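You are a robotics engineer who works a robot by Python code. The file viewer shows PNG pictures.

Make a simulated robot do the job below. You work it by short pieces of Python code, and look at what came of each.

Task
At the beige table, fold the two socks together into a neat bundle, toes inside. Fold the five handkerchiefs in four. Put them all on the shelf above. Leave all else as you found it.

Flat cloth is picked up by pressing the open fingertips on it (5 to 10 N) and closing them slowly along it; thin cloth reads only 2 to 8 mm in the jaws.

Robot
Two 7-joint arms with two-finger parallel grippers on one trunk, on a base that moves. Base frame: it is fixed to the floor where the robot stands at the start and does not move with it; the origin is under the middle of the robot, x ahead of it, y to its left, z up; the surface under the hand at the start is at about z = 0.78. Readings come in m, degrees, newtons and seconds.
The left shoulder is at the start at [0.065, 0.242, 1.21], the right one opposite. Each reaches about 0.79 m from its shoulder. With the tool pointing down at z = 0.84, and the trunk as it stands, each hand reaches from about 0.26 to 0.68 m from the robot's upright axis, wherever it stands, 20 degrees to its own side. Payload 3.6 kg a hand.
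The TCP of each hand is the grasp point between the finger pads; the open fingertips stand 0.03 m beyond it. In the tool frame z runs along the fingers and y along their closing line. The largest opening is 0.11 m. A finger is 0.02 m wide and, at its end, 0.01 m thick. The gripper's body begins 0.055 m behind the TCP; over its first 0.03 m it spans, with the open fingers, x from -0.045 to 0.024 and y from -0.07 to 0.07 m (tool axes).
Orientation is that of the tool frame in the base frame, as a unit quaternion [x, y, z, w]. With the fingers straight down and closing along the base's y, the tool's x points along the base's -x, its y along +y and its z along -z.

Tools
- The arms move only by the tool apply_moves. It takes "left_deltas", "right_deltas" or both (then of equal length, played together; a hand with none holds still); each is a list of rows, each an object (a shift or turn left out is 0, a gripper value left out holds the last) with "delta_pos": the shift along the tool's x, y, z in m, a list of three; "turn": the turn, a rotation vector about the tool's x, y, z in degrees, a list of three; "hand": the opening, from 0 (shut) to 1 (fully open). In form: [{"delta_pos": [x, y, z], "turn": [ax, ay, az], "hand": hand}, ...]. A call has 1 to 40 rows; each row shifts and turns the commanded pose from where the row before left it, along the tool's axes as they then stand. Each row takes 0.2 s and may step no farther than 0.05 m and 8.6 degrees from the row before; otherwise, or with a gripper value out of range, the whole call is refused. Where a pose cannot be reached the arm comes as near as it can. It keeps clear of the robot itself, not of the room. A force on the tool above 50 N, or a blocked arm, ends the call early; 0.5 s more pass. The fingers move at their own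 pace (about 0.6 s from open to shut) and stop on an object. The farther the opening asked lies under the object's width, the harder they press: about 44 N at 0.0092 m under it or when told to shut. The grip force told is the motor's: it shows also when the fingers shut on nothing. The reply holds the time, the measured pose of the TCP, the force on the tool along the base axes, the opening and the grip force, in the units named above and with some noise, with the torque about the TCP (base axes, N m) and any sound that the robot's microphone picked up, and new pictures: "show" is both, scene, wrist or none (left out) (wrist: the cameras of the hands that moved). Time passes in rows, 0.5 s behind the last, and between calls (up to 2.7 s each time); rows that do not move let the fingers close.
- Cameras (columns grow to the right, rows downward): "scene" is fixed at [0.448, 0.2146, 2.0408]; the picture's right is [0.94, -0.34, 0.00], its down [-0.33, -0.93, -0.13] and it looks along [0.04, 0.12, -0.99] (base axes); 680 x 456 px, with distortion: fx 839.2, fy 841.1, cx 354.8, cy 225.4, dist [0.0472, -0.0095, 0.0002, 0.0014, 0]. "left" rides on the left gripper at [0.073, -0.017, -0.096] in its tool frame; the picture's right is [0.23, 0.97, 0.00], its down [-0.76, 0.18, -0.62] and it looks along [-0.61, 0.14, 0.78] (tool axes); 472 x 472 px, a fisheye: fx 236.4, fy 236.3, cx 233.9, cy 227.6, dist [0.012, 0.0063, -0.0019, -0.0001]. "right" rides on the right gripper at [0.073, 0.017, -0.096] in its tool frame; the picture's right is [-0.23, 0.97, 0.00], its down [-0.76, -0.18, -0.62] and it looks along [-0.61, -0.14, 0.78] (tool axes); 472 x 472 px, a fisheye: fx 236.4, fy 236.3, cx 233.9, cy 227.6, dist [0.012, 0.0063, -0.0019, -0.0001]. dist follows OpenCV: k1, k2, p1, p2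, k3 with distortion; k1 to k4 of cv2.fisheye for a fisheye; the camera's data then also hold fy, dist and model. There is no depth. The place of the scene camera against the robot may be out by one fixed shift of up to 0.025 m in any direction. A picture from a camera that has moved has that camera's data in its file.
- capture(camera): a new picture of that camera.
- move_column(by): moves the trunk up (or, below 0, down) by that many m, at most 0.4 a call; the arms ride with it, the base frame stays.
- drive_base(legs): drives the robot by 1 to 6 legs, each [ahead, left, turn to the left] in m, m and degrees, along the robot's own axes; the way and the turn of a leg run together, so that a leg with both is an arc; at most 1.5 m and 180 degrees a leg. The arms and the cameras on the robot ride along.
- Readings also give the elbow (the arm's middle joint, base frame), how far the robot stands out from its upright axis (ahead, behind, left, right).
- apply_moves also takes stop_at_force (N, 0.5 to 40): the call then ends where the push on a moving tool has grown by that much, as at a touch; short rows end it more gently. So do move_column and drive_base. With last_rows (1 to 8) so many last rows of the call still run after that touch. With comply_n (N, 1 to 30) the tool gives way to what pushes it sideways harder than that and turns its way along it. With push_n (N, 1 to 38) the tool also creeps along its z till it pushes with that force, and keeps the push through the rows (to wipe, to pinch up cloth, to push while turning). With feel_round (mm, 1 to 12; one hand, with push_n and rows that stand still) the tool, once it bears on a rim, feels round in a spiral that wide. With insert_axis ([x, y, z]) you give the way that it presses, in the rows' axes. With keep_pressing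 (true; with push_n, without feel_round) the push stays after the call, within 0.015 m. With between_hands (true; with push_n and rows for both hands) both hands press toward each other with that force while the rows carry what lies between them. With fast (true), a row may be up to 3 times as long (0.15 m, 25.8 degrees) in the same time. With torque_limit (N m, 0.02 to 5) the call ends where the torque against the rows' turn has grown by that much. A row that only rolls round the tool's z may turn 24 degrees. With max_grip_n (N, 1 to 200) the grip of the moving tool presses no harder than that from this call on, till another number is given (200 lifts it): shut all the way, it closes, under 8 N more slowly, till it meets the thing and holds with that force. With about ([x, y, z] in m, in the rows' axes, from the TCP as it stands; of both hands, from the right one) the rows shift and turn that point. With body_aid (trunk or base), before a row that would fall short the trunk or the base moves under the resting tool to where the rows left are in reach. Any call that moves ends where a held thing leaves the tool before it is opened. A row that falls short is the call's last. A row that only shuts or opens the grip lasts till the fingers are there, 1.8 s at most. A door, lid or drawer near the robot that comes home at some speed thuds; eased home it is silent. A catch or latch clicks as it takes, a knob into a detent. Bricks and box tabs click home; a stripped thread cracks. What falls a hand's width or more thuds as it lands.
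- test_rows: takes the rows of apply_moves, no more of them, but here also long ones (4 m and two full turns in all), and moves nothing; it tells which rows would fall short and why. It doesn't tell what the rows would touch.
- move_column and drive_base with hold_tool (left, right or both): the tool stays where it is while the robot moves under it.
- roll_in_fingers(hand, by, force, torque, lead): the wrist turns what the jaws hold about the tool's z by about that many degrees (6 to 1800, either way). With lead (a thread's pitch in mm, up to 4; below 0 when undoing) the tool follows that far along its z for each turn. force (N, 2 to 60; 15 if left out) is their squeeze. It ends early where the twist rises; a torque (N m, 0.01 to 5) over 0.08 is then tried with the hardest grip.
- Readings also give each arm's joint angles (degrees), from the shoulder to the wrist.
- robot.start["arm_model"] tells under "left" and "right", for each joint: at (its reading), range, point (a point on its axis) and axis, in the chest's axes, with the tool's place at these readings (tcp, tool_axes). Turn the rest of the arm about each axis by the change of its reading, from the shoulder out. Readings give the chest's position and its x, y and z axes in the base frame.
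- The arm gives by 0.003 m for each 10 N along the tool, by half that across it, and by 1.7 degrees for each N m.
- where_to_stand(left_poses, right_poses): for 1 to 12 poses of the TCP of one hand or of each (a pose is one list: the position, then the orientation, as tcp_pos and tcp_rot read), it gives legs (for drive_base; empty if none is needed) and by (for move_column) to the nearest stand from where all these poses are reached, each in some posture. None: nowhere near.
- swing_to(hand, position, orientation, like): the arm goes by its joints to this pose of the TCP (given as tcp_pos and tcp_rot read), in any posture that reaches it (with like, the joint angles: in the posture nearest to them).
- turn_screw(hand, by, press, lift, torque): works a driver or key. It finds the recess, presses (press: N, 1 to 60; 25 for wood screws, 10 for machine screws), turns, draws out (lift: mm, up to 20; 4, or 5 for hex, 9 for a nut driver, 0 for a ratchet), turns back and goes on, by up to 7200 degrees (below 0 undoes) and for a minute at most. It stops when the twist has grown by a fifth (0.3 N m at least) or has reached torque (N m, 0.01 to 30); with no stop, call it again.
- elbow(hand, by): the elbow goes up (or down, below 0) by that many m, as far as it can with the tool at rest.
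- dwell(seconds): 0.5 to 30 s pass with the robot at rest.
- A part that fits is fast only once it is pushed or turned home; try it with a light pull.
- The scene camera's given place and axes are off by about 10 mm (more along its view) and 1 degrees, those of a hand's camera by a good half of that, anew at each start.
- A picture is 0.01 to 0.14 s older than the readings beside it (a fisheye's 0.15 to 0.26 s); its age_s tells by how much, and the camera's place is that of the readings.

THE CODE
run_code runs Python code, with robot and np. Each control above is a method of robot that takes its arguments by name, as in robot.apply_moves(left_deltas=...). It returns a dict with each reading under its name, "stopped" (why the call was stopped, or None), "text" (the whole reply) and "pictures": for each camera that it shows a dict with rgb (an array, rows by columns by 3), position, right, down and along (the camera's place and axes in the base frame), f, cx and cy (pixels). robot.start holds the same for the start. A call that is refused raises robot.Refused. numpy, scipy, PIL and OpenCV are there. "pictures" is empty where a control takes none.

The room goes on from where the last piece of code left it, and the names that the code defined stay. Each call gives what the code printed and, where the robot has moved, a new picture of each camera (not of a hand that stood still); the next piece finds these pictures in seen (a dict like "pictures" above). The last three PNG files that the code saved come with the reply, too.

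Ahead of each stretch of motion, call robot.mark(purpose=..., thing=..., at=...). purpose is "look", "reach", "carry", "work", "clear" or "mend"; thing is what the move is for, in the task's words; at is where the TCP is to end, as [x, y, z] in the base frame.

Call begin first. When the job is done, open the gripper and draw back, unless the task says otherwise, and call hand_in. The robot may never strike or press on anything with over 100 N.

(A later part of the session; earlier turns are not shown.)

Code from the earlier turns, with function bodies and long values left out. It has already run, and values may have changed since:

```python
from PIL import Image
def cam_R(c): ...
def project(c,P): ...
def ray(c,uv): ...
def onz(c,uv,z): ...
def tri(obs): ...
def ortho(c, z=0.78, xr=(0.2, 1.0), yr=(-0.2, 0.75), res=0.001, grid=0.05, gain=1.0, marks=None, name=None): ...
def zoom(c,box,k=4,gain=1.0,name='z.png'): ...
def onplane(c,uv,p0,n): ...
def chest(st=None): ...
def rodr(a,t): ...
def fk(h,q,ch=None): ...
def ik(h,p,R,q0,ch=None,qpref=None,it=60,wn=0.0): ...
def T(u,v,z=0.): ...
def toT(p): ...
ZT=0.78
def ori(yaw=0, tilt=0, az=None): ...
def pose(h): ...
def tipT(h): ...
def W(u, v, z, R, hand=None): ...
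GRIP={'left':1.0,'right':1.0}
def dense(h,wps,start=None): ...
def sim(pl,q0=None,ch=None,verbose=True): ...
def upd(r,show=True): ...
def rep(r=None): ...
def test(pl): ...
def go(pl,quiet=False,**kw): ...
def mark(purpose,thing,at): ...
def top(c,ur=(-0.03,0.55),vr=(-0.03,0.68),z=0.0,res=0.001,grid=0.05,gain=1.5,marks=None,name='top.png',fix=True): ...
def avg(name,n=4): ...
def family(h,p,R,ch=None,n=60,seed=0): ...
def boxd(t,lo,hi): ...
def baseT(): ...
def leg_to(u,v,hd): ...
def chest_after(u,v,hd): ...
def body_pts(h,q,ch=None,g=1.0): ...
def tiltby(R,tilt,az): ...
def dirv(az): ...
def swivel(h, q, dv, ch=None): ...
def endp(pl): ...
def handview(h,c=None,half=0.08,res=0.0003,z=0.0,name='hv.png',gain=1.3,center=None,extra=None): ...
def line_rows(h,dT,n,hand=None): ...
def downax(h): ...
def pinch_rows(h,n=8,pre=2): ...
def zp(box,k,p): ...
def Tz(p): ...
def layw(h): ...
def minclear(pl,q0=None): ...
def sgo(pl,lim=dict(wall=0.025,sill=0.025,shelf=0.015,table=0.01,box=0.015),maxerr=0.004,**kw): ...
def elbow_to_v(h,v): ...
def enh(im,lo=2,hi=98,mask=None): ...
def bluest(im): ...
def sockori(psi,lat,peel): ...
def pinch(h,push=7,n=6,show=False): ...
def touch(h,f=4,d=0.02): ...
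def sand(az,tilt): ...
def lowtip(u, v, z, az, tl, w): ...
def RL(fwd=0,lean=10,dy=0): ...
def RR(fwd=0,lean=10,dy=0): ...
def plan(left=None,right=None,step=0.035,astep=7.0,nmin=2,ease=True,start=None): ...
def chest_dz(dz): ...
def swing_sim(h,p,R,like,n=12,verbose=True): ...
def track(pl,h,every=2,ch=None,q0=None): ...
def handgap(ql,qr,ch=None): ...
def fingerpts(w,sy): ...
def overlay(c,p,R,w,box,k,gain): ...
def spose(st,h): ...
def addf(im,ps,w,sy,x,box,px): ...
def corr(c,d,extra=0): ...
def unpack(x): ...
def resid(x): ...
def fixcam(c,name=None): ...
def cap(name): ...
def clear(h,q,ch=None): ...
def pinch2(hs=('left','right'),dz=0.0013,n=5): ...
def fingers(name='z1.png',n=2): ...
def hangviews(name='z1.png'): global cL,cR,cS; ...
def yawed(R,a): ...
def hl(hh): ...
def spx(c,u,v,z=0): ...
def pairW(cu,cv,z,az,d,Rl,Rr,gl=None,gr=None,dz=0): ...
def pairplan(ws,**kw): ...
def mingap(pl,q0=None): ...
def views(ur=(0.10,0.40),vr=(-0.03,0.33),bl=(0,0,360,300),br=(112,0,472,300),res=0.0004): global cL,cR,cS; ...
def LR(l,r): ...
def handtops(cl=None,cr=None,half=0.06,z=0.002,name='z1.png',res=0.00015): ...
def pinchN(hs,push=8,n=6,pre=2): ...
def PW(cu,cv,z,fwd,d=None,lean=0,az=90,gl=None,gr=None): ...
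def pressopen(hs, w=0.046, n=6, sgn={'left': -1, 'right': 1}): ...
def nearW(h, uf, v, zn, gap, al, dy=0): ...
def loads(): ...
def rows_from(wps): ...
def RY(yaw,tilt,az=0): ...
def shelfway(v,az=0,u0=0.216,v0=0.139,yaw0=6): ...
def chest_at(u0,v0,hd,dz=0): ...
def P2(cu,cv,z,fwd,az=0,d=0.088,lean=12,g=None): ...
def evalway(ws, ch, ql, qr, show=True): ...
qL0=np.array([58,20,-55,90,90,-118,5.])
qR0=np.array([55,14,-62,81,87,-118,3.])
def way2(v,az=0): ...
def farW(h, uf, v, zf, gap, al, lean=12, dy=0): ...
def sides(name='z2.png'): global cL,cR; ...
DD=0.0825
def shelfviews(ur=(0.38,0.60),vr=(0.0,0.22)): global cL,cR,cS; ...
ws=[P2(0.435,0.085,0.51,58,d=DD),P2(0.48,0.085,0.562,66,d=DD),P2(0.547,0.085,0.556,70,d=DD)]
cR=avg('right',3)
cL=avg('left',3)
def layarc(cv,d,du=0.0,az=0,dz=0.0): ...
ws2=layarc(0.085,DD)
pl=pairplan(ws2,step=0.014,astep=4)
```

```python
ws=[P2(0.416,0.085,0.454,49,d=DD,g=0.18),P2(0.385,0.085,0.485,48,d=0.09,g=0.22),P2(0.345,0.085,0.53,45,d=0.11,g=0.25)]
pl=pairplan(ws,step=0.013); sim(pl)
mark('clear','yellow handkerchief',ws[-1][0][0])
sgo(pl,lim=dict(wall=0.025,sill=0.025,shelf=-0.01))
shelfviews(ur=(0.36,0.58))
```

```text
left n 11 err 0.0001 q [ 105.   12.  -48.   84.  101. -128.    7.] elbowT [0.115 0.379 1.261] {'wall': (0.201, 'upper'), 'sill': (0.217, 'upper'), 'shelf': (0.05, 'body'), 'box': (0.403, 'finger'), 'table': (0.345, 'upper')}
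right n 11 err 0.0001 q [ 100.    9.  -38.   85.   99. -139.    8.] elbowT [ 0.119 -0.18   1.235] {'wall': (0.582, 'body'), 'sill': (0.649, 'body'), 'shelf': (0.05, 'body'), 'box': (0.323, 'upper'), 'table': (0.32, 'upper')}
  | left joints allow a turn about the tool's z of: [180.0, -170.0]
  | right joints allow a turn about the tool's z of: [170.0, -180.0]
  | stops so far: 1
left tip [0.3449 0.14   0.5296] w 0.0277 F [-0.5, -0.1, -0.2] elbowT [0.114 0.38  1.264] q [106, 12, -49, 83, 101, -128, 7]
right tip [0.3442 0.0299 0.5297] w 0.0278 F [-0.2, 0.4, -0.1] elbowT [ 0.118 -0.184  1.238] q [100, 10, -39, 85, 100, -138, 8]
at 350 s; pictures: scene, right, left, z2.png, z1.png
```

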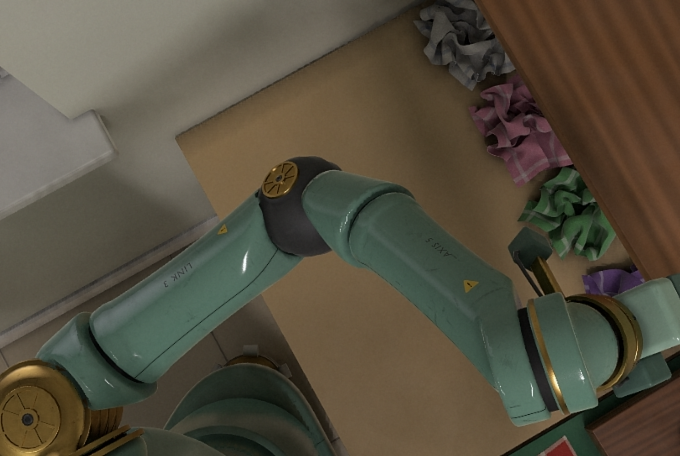

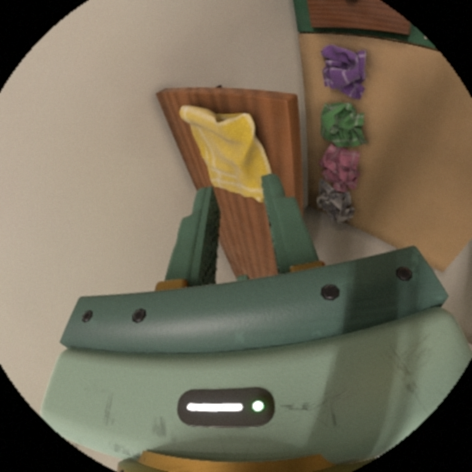

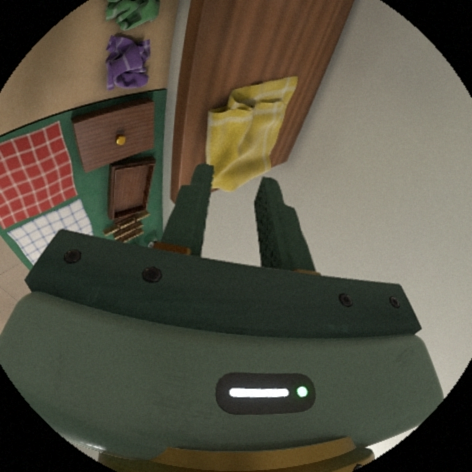

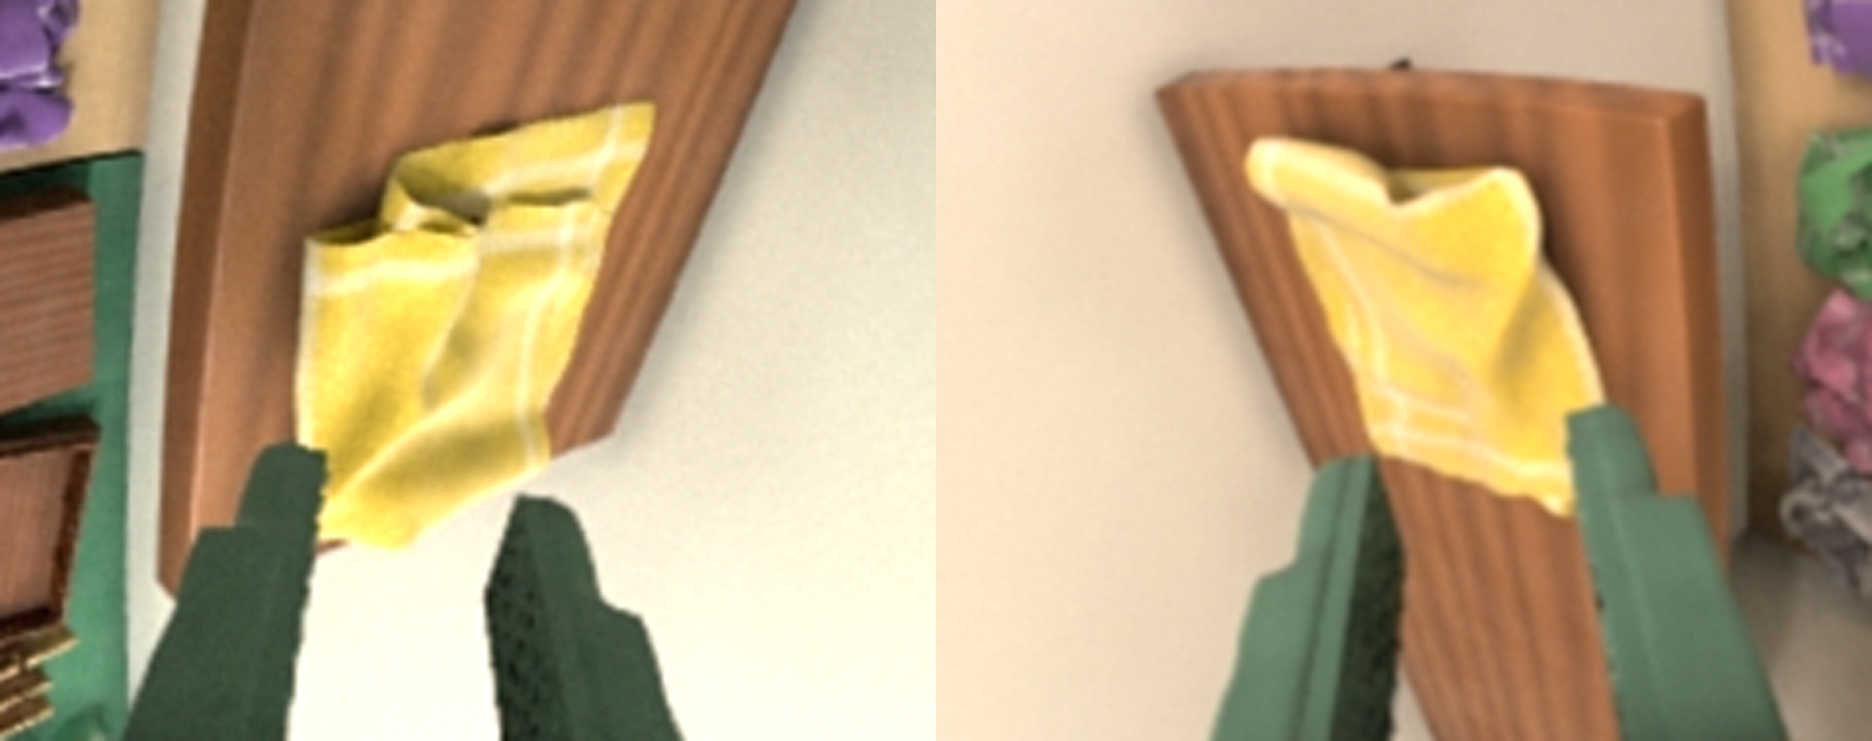

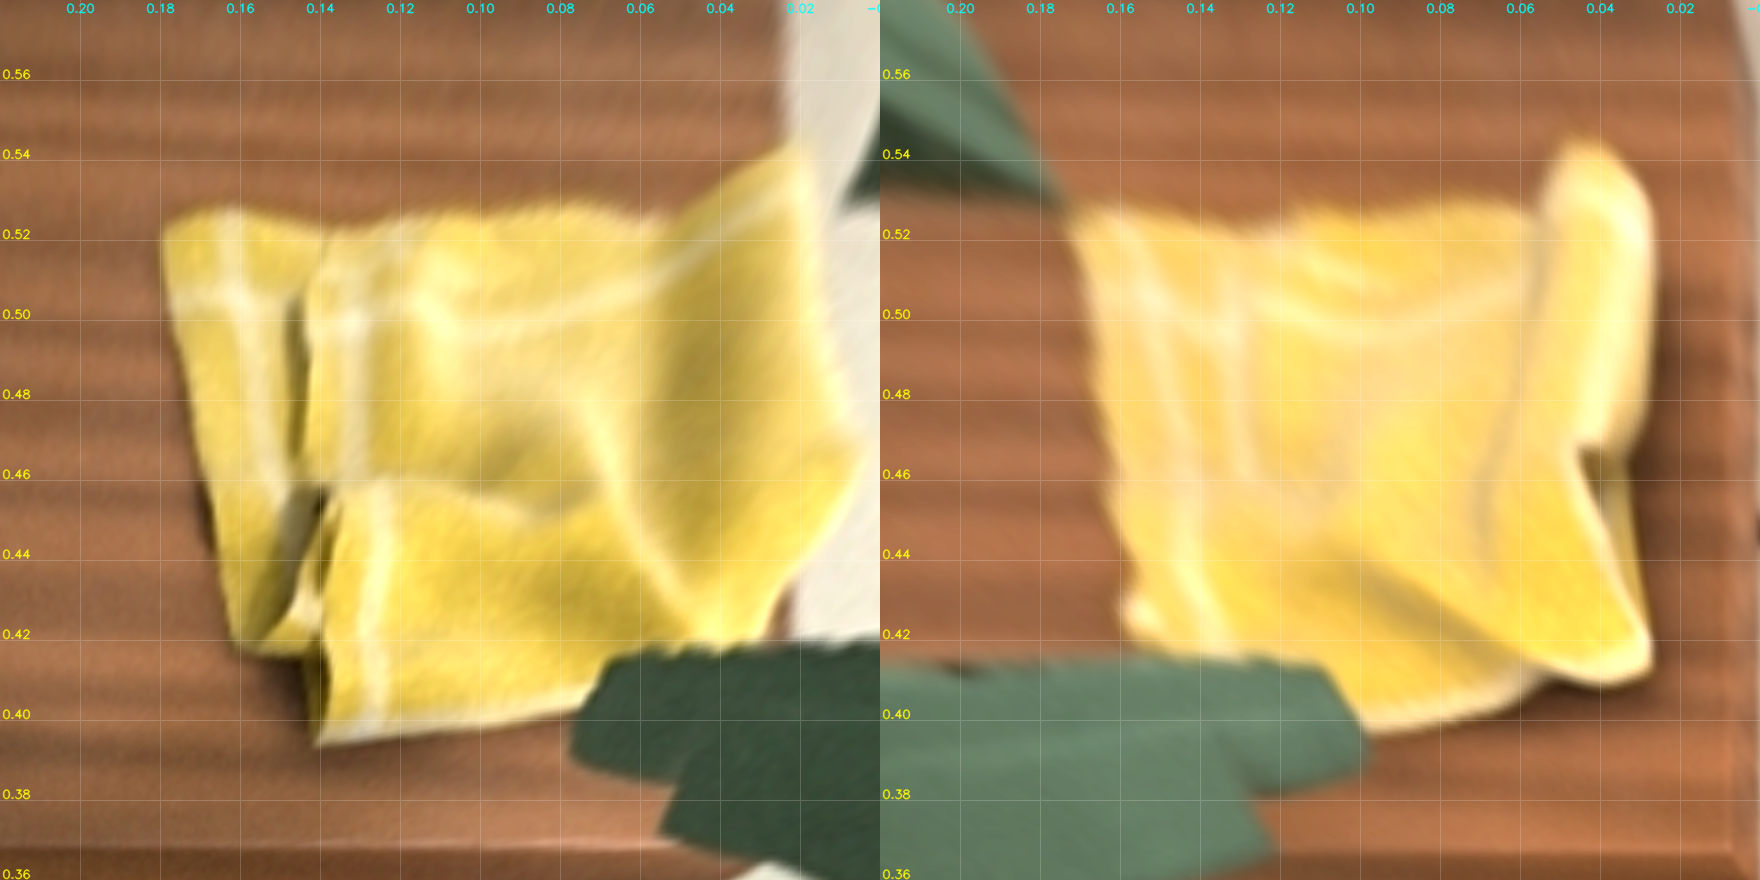

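```python
for base in [(-0.259,0.092,0,0),(-0.205,0.10,0,0),(-0.205,0.10,0,-0.08),(-0.205,0.12,5,-0.08),(-0.205,0.15,10,-0.08)]:
    ch=chest_at(*base); print('base',base,'shoulders',toT(fk('left',qL0,ch)[2][1]).round(3),toT(fk('right',qR0,ch)[2][1]).round(3))
    for h,vs,f,q0 in (('right',(0.03,0.12,0.2,0.28,0.33),RR,qR0),('left',(0.16,0.28,0.46,0.55),RL,qL0)):
        out=[]
        for v in vs:
            um=None; q=q0.copy()
            for u in np.arange(0.22,0.55,0.01):
                p,R,_=W(u,v,0.003,f(0,0,0)); q,e,ea,pts=ik(h,p,R,q,ch)
                if e>5e-4 or np.linalg.norm(pts[5]-pts[1])>0.597: break
                um=u
            out.append((v,None if um is None else round(float(um),2)))
        print('  ',h,out)
```

```text
base (-0.259, 0.092, 0, 0) shoulders [-0.19   0.335  1.201] [-0.19  -0.148  1.201]
   right [(0.03, 0.34), (0.12, 0.3), (0.2, 0.24), (0.28, None), (0.33, None)]
   left [(0.16, 0.34), (0.28, 0.37), (0.46, 0.35), (0.55, 0.33)]
base (-0.205, 0.1, 0, 0) shoulders [-0.136  0.343  1.201] [-0.136 -0.14   1.201]
   right [(0.03, 0.4), (0.12, 0.36), (0.2, 0.31), (0.28, None), (0.33, None)]
   left [(0.16, 0.39), (0.28, 0.42), (0.46, 0.41), (0.55, 0.38)]
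base (-0.205, 0.1, 0, -0.08) shoulders [-0.116  0.343  1.12 ] [-0.115 -0.14   1.119]
   right [(0.03, 0.44), (0.12, 0.4), (0.2, 0.35), (0.28, None), (0.33, None)]
   left [(0.16, 0.44), (0.28, 0.46), (0.46, 0.45), (0.55, 0.43)]
base (-0.205, 0.12, 5, -0.08) shoulders [-0.138  0.37   1.12 ] [-0.095 -0.112  1.119]
   right [(0.03, 0.47), (0.12, 0.44), (0.2, 0.4), (0.28, 0.33), (0.33, None)]
   left [(0.16, 0.4), (0.28, 0.44), (0.46, 0.44), (0.55, 0.41)]
base (-0.205, 0.15, 10, -0.08) shoulders [-0.16   0.405  1.12 ] [-0.075 -0.071  1.119]
   right [(0.03, 0.5), (0.12, 0.47), (0.2, 0.44), (0.28, 0.39), (0.33, 0.35)]
   left [(0.16, 0.36), (0.28, 0.41), (0.46, 0.42), (0.55, 0.4)]
at 350 s; pictures: none, as the robot has not moved
```

```python
mark('reach','purple handkerchief',W(0.43,0.16,0.004,RL(0,0,0))[0])
pl=plan(left=[W(0.30,0.15,0.50,RL(42,10,0),0.3),W(0.29,0.165,0.33,RL(32,8,0),0.32),W(0.315,0.17,0.16,RL(18,6,0),0.34)],
        right=[W(0.30,0.025,0.50,RR(42,10,0),0.3),W(0.29,0.025,0.33,RR(32,8,0),0.32),W(0.315,0.025,0.16,RR(18,6,0),0.34)])
sim(pl); print(mingap(pl)); sgo(pl)
cR=avg('right',4); cL=avg('left',4); cS=avg('scene',6)
def crop_at(c,u,v,z,half,k,gain):
    x,y=project(c,T(u,v,ZT+z)[None])[0]; H,Wd=c['rgb'].shape[:2]
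    x0=int(np.clip(x-half,0,Wd-2*half)); y0=int(np.clip(y-half,0,H-2*half)); box=(x0,y0,x0+2*half,y0+2*half)
    return zoom(c,box,k,gain,None),box
a,bxL=crop_at(cL,0.46,0.10,0.01,65,7,2.2); b,bxR=crop_at(cR,0.46,0.10,0.01,65,7,1.7)
Image.fromarray(np.hstack([a,b])).save('z1.png')
top(cS,(0.38,0.53),(0.0,0.20),z=0.005,res=0.0002,grid=0.02,gain=1.8,name='top.png',fix=False);
```

```text
left n 13 err 0.0000 q [  69.   20.  -59.   91.   88. -115.    4.] elbowT [0.082 0.417 1.068] {'wall': (0.14, 'upper'), 'sill': (0.131, 'upper'), 'shelf': (0.05, 'body'), 'box': (0.212, 'finger'), 'table': (0.216, 'upper')}
right n 13 err 0.0000 q [  62.   13.  -48.   90.   84. -125.    3.] elbowT [ 0.071 -0.2    1.037] {'wall': (0.59, 'body'), 'sill': (0.573, 'body'), 'shelf': (0.05, 'body'), 'box': (0.113, 'finger'), 'table': (0.185, 'upper')}
(0.056, 'body', 'body')
  | left joints allow a turn about the tool's z of: [170.0, -170.0]
  | right joints allow a turn about the tool's z of: [170.0, -170.0]
  | stops so far: 1
left tip [0.3162 0.1701 0.1603] w 0.0367 F [-0.1, -0.1, 0.2] elbowT [0.084 0.419 1.071] q [69, 20, -59, 91, 88, -115, 4]
right tip [0.314  0.0262 0.1608] w 0.0378 F [0.1, 0.1, 0.0] elbowT [ 0.076 -0.209  1.048] q [65, 15, -52, 90, 86, -122, 4]
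at 353 s; pictures: scene, right, left, z1.png, top.png
```

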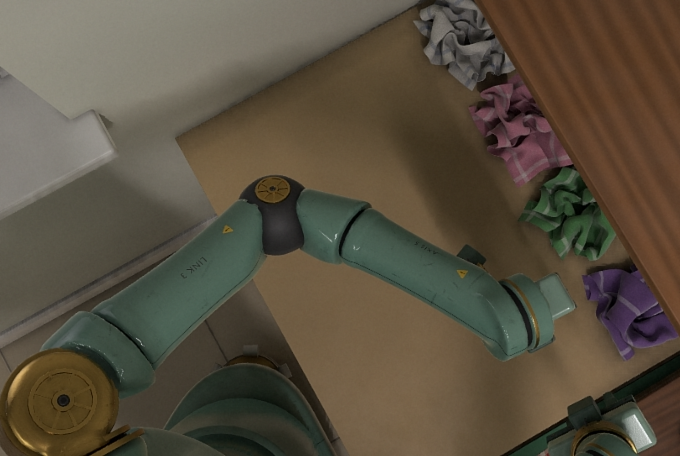

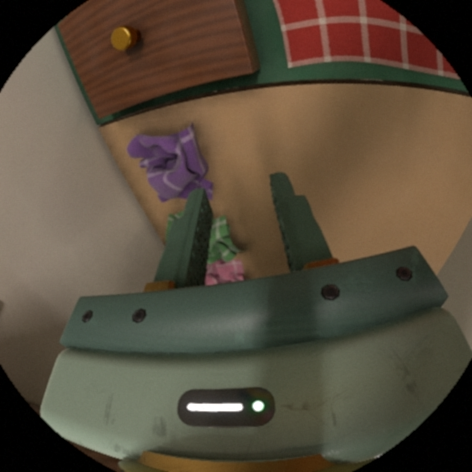

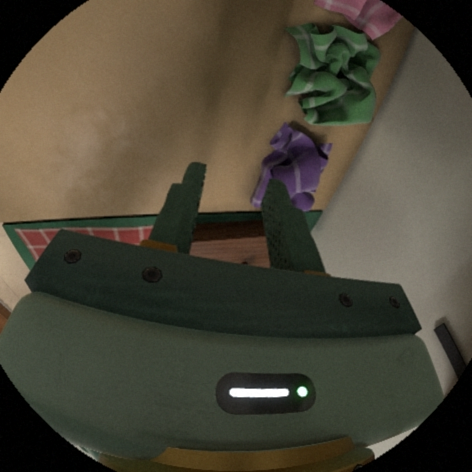

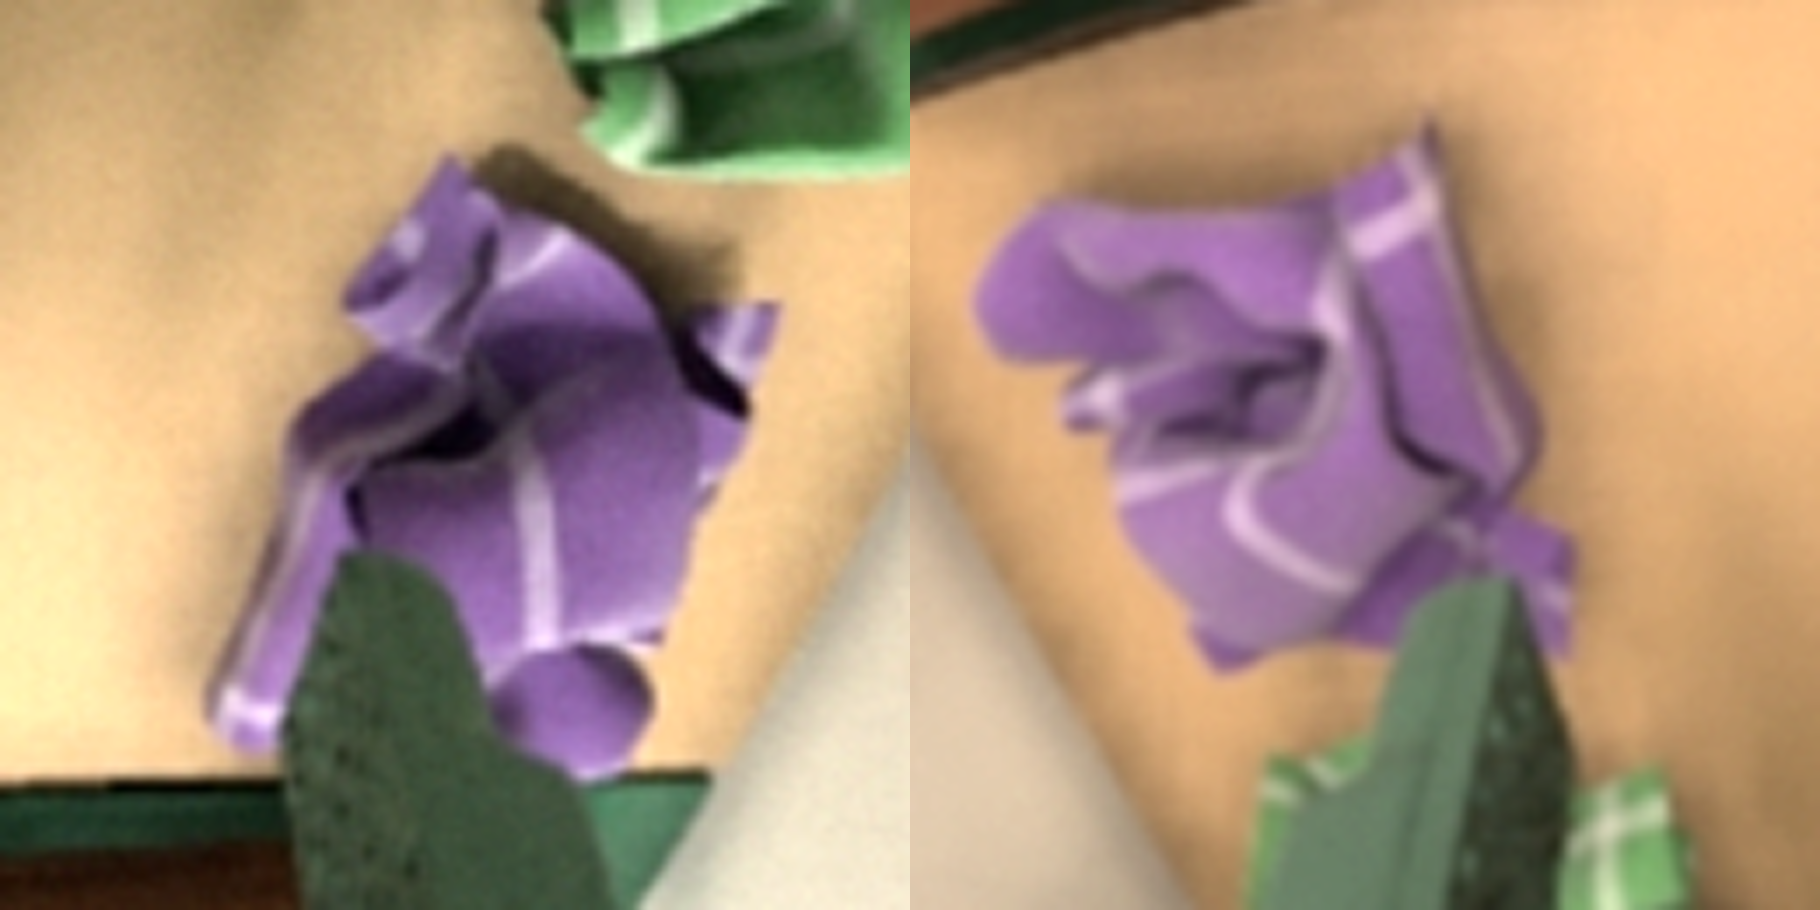

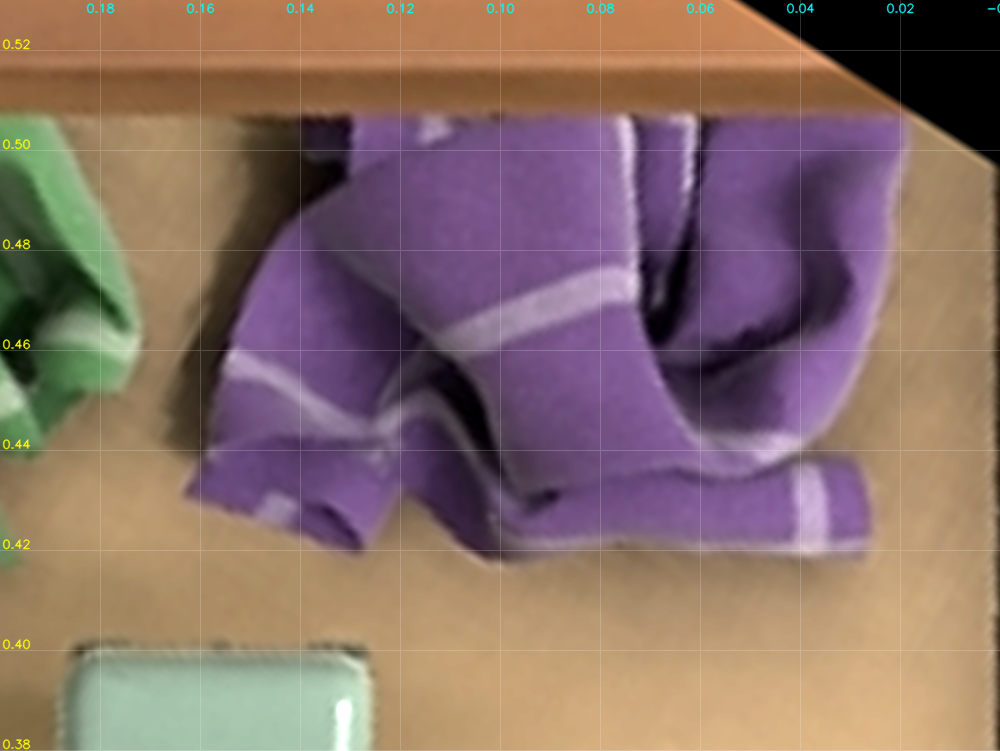

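```python
for nm,a,b,s in [('Rcorner',(225,735),(520,122),(0.4195,0.026)),('Rcross',(240,700),(510,195),(0.4215,0.038)),('Lcorner',(452,155),(662,660),(0.432,0.163)),('Lfold',(343,303),(662,540),(0.4205,0.128))]:
    p,res=tri([(cL,zp(bxL,7,a)),(cR,zp(bxR,7,b)),(cS,spx(cS,*s,0.005))]); print(nm,Tz(p).round(4),np.round(res,4))
mark('reach','purple handkerchief',W(0.43,0.16,0.004,RL(15,0,0))[0])
leg=leg_to(-0.205,0.10,0); print(leg)
r=upd(robot.drive_base(legs=[leg])); print(baseT())
```

```text
Rcorner [0.4198 0.0269 0.0124] [0.0049 0.003  0.0021]
Rcross [0.4212 0.0392 0.016 ] [0.0022 0.0011 0.0025]
Lcorner [0.4346 0.1636 0.001 ] [0.0022 0.0006 0.0017]
Lfold [0.4231 0.1287 0.0012] [0.0017 0.0002 0.0018]
[0.05425647710993373, 0.007864172910955706, 0.3000000000000007]
  | stops so far: 1
left tip [0.3693 0.1801 0.1608] w 0.0367 F [-0.3, 0.4, 0.2] elbowT [0.136 0.428 1.071] q [69, 20, -59, 91, 88, -115, 4]
right tip [0.3679 0.0362 0.1612] w 0.0378 F [0.1, -0.2, 0.3] elbowT [ 0.131 -0.2    1.049] q [65, 15, -52, 90, 86, -122, 4]
[-0.2057942   0.10110344  0.        ]
at 354 s; pictures: scene, right, left
```

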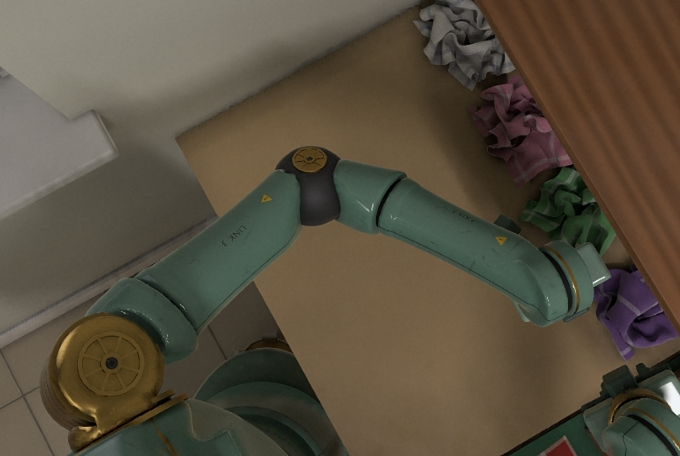

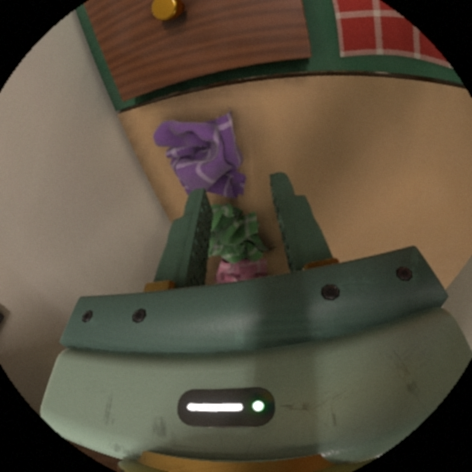

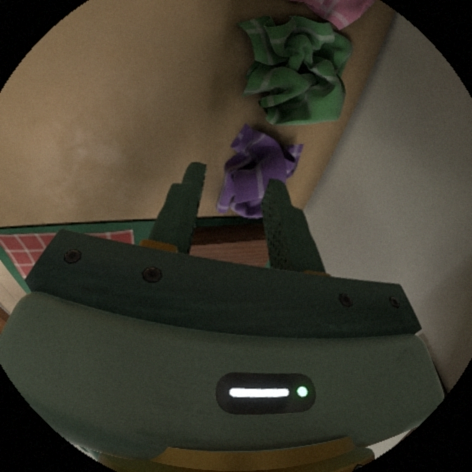

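```python
Pl=RL(13,5,0); Pr=RR(10,4,0)
pl=plan(left=[W(0.415,0.160,0.09,RL(15,5,0),0.34),W(0.436,0.153,0.042,Pl,0.34)],right=[W(0.405,0.036,0.09,RR(13,5,0),0.30),W(0.424,0.037,0.042,Pr,0.27)])
sim(pl); print(mingap(pl)); sgo(pl)
cR=avg('right',4); cL=avg('left',4)
Image.fromarray(np.hstack([zoom(cL,(170,90,330,230),5.5,2.6,None),zoom(cR,(150,90,310,230),5.5,1.9,None)])).save('z2.png')
```

```text
left n 6 err 0.0001 q [ 69.   2. -60.  46.  72. -89. -27.] elbowT [0.144 0.327 1.062] {'wall': (0.153, 'upper'), 'sill': (0.147, 'upper'), 'shelf': (0.019, 'fore'), 'box': (0.153, 'body'), 'table': (0.106, 'body')}
right n 6 err 0.0001 q [ 66.   2. -53.  49.  71. -97. -25.] elbowT [ 0.139 -0.129  1.051] {'wall': (0.574, 'body'), 'sill': (0.595, 'body'), 'shelf': (0.019, 'fore'), 'box': (0.044, 'finger'), 'table': (0.111, 'body')}
(0.036, 'body', 'body')
  | left joints allow a turn about the tool's z of: [140.0, -220.0]
  | right joints allow a turn about the tool's z of: [220.0, -150.0]
  | stops so far: 1
left tip [0.4363 0.1535 0.0417] w 0.0367 F [-0.5, 0.2, 0.2] elbowT [0.144 0.329 1.062] q [69, 2, -60, 47, 72, -90, -26]
right tip [0.4243 0.0369 0.0414] w 0.0288 F [0.2, 0.0, 0.1] elbowT [ 0.139 -0.13   1.051] q [66, 2, -54, 49, 71, -98, -25]
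at 356 s; pictures: scene, right, left, z2.png
```

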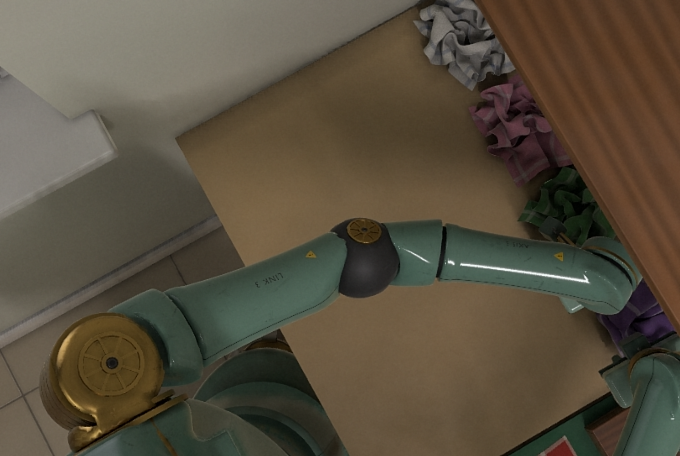

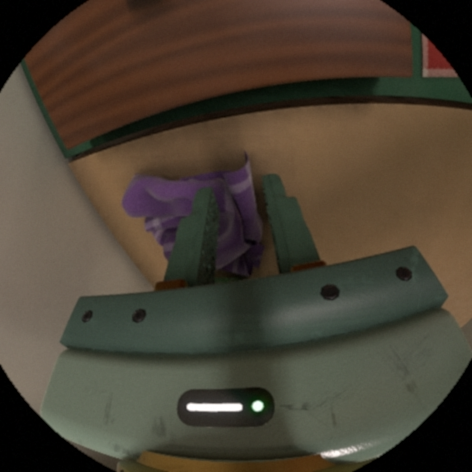

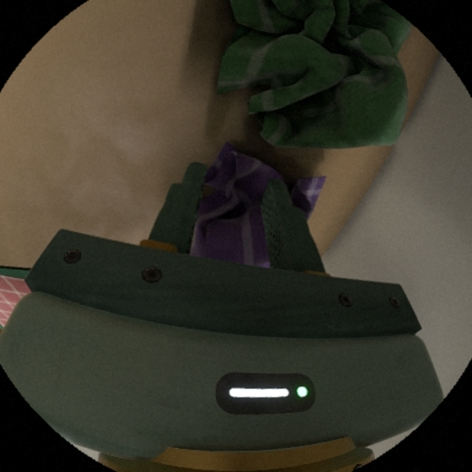

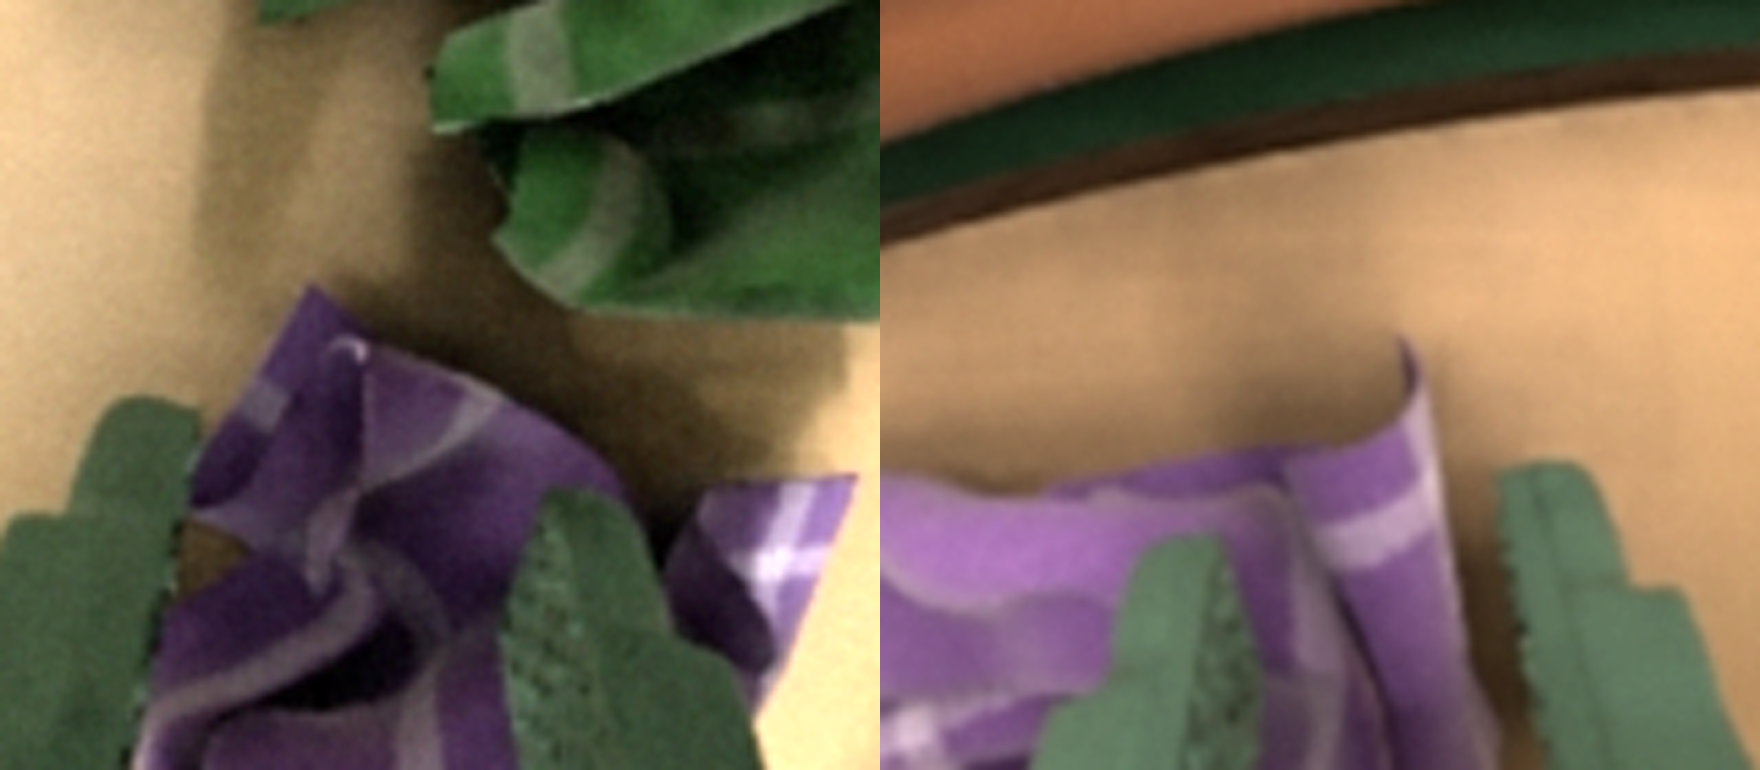

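```python
def clampW(h,u,v,zlow,gap,al,lean=0,dy=0):
    # centre at (u,v); lowest finger edge at zlow
    R=(RL if h=='left' else RR)(al,lean,dy)
    return W(u,v,zlow+(gap/2+0.008)*abs(np.sin(np.radians(al)))+0.009*abs(np.sin(np.radians(lean))),R,max(gap-0.0028,0)/0.11)
def closerows(h,u,v,zlow,gap,al,lean=0,dy=0,n=4,du=0.0):
    return rows_from([clampW(h,u+du*i/n,v,zlow,gap+(0.0028-gap)*i/n,al,lean,dy) for i in range(n+1)])+[{'hand':0.0}]
aL=('left',0.437,0.151,0.0020,0.028,13,5); aR=('right',0.421,0.037,0.0015,0.023,10,4)
pl=plan(left=[clampW(*aL[:3],0.02,*aL[4:]),clampW(*aL)],right=[clampW(*aR[:3],0.02,*aR[4:]),clampW(*aR)],step=0.009); sgo(pl); loads()
sides('z1.png')
r=upd(robot.apply_moves(left_deltas=closerows(*aL),right_deltas=closerows(*aR))); GRIP['left']=GRIP['right']=0.0
sides('z2.png')
```

```text
| left joints allow a turn about the tool's z of: [140.0, -210.0]
  | right joints allow a turn about the tool's z of: [210.0, -140.0]
  | stops so far: 1
left tip [0.4371 0.1508 0.0077] w 0.0248 F [-0.2, -0.4, -0.3] elbowT [0.14  0.311 1.057] q [68, -1, -61, 38, 69, -82, -32]
right tip [0.4205 0.0373 0.006 ] w 0.0198 F [0.0, -0.2, 0.2] elbowT [ 0.133 -0.121  1.042] q [64, 1, -54, 44, 68, -90, -29]
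left F [-0.27 -0.36 -0.3 ] M [ 0.033 -0.046  0.   ] cop_u 0.5418
right F [-0.03 -0.2   0.2 ] M [ 0.028 -0.015 -0.01 ] cop_u 0.0799
  | left joints allow a turn about the tool's z of: [140.0, -210.0]
  | right joints allow a turn about the tool's z of: [210.0, -140.0]
  | stops so far: 1
left tip [0.4367 0.1511 0.0065] w 0.0015 F [0.0, 0.0, 2.4] elbowT [0.14  0.309 1.058] q [68, -2, -61, 37, 69, -81, -33]
right tip [0.421  0.0376 0.0042] w 0.0018 F [-0.1, -0.2, 3.1] elbowT [ 0.133 -0.12   1.043] q [64, 0, -54, 43, 68, -90, -30]
at 360 s; pictures: scene, right, left, z1.png, z2.png
```

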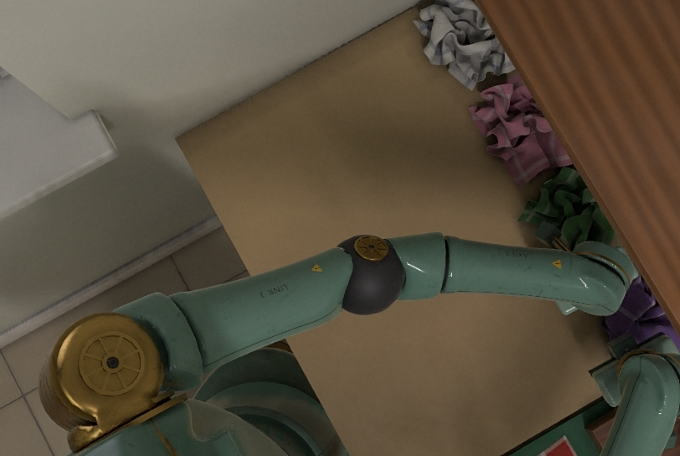

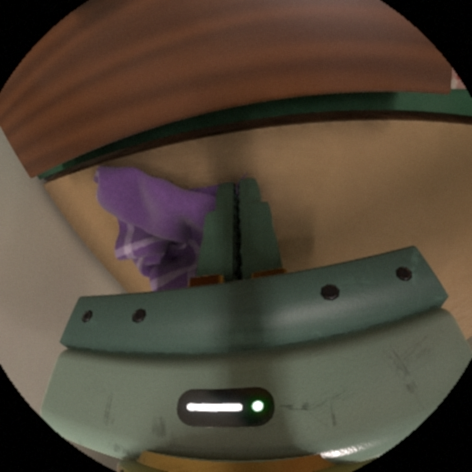

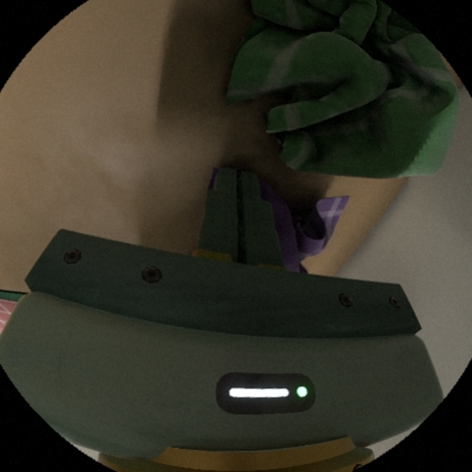

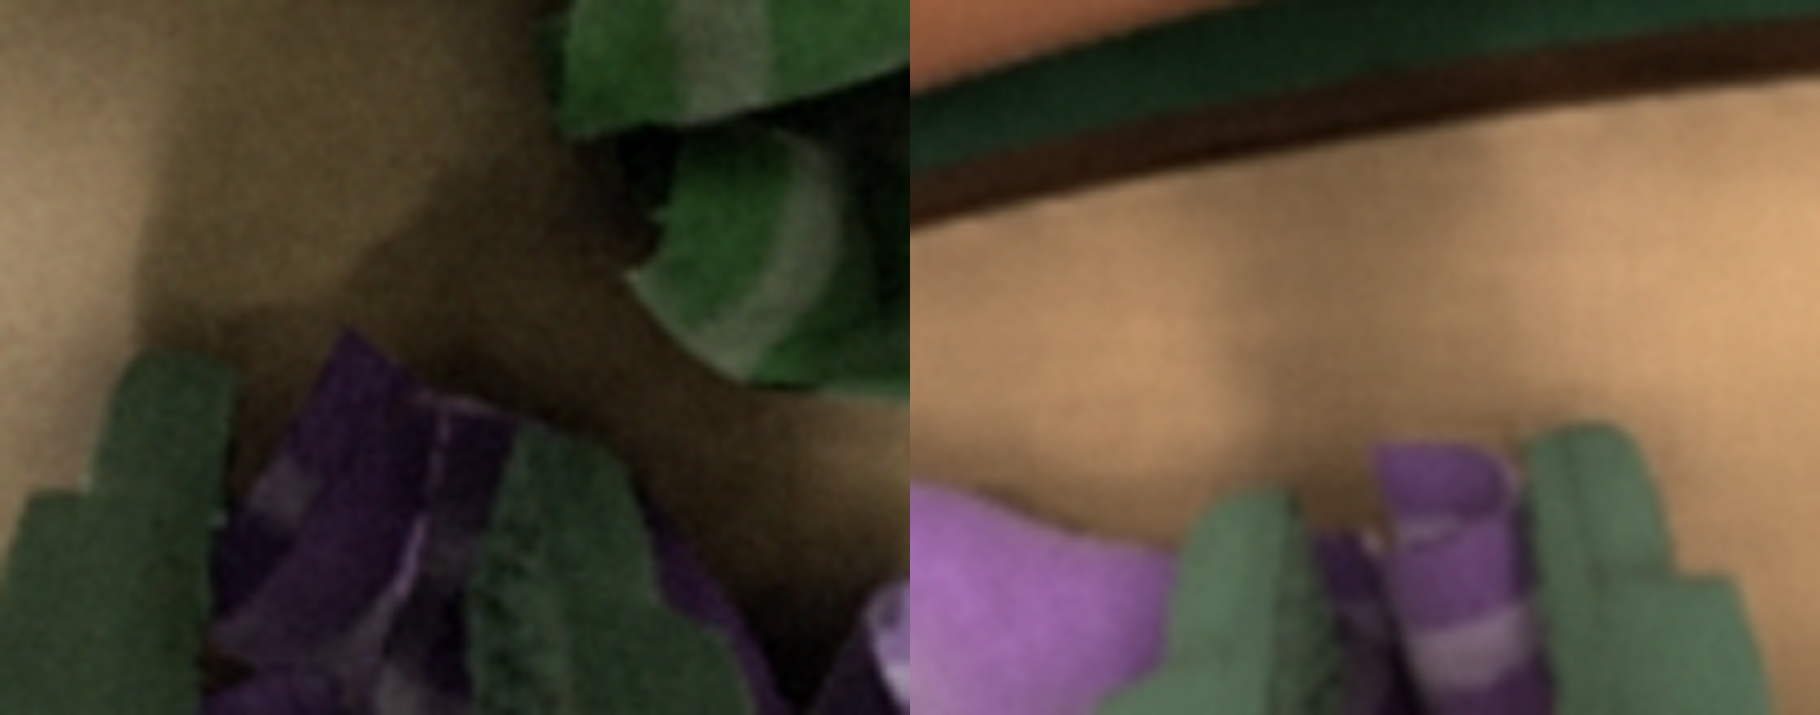

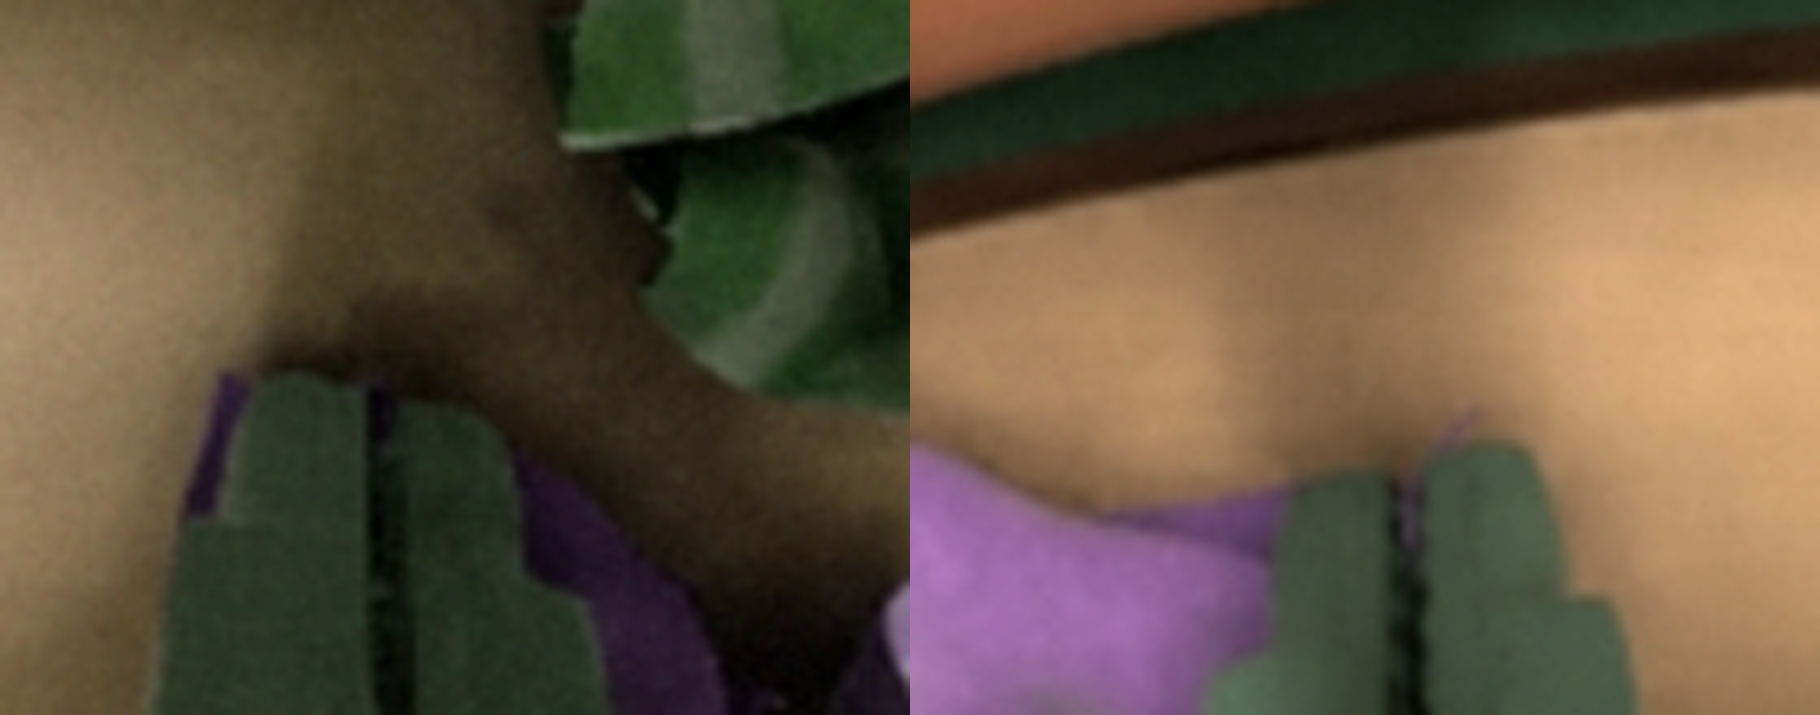

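```python
ws=[pairW(0.385,0.093,0.025,85,0.125,RL(11,4,0),RR(9,3,0)),pairW(0.31,0.100,0.08,88,0.15,RL(6,2,0),RR(5,2,0)),
    pairW(0.245,0.122,0.17,90,0.175,RL(0,0,0),RR(0,0,0)),pairW(0.20,0.135,0.245,90,0.185,RL(-5,0,0),RR(-5,0,0))]
pl=pairplan(ws,step=0.028); sim(pl); print(mingap(pl))
mark('work','purple handkerchief',ws[-1][0][0])
sgo(pl)
for _ in range(3): cap('scene')
views(ur=(0.05,0.40),bl=(100,40,400,280),br=(80,40,380,280))
```

```text
left n 15 err 0.0002 q [  89.   34.  -72.  114.  144. -135.   40.] elbowT [0.135 0.494 1.169] {'wall': (0.086, 'upper'), 'sill': (0.131, 'upper'), 'shelf': (0.065, 'fore'), 'box': (0.138, 'body'), 'table': (0.071, 'body')}
right n 15 err 0.0000 q [  88.   21.  -70.  107.  144. -139.   49.] elbowT [ 0.161 -0.228  1.158] {'wall': (0.555, 'fore'), 'sill': (0.533, 'body'), 'shelf': (0.065, 'fore'), 'box': (0.027, 'cam'), 'table': (0.073, 'body')}
(0.034, 'body', 'body')
  | left joints allow a turn about the tool's z of: [230.0, -190.0]
  | right joints allow a turn about the tool's z of: [190.0, -240.0]
  | stops so far: 1
left tip [0.1977 0.2152 0.2455] w 0.0015 F [7.5, -42.8, 0.6] elbowT [0.137 0.494 1.17 ] q [90, 34, -72, 114, 142, -130, 37]
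right tip [0.1968 0.0531 0.2455] w 0.0018 F [-7.3, 42.6, -0.6] elbowT [ 0.162 -0.227  1.158] q [88, 21, -70, 108, 142, -134, 46]
at 364 s; pictures: scene, right, left, z1.png, top.png
```

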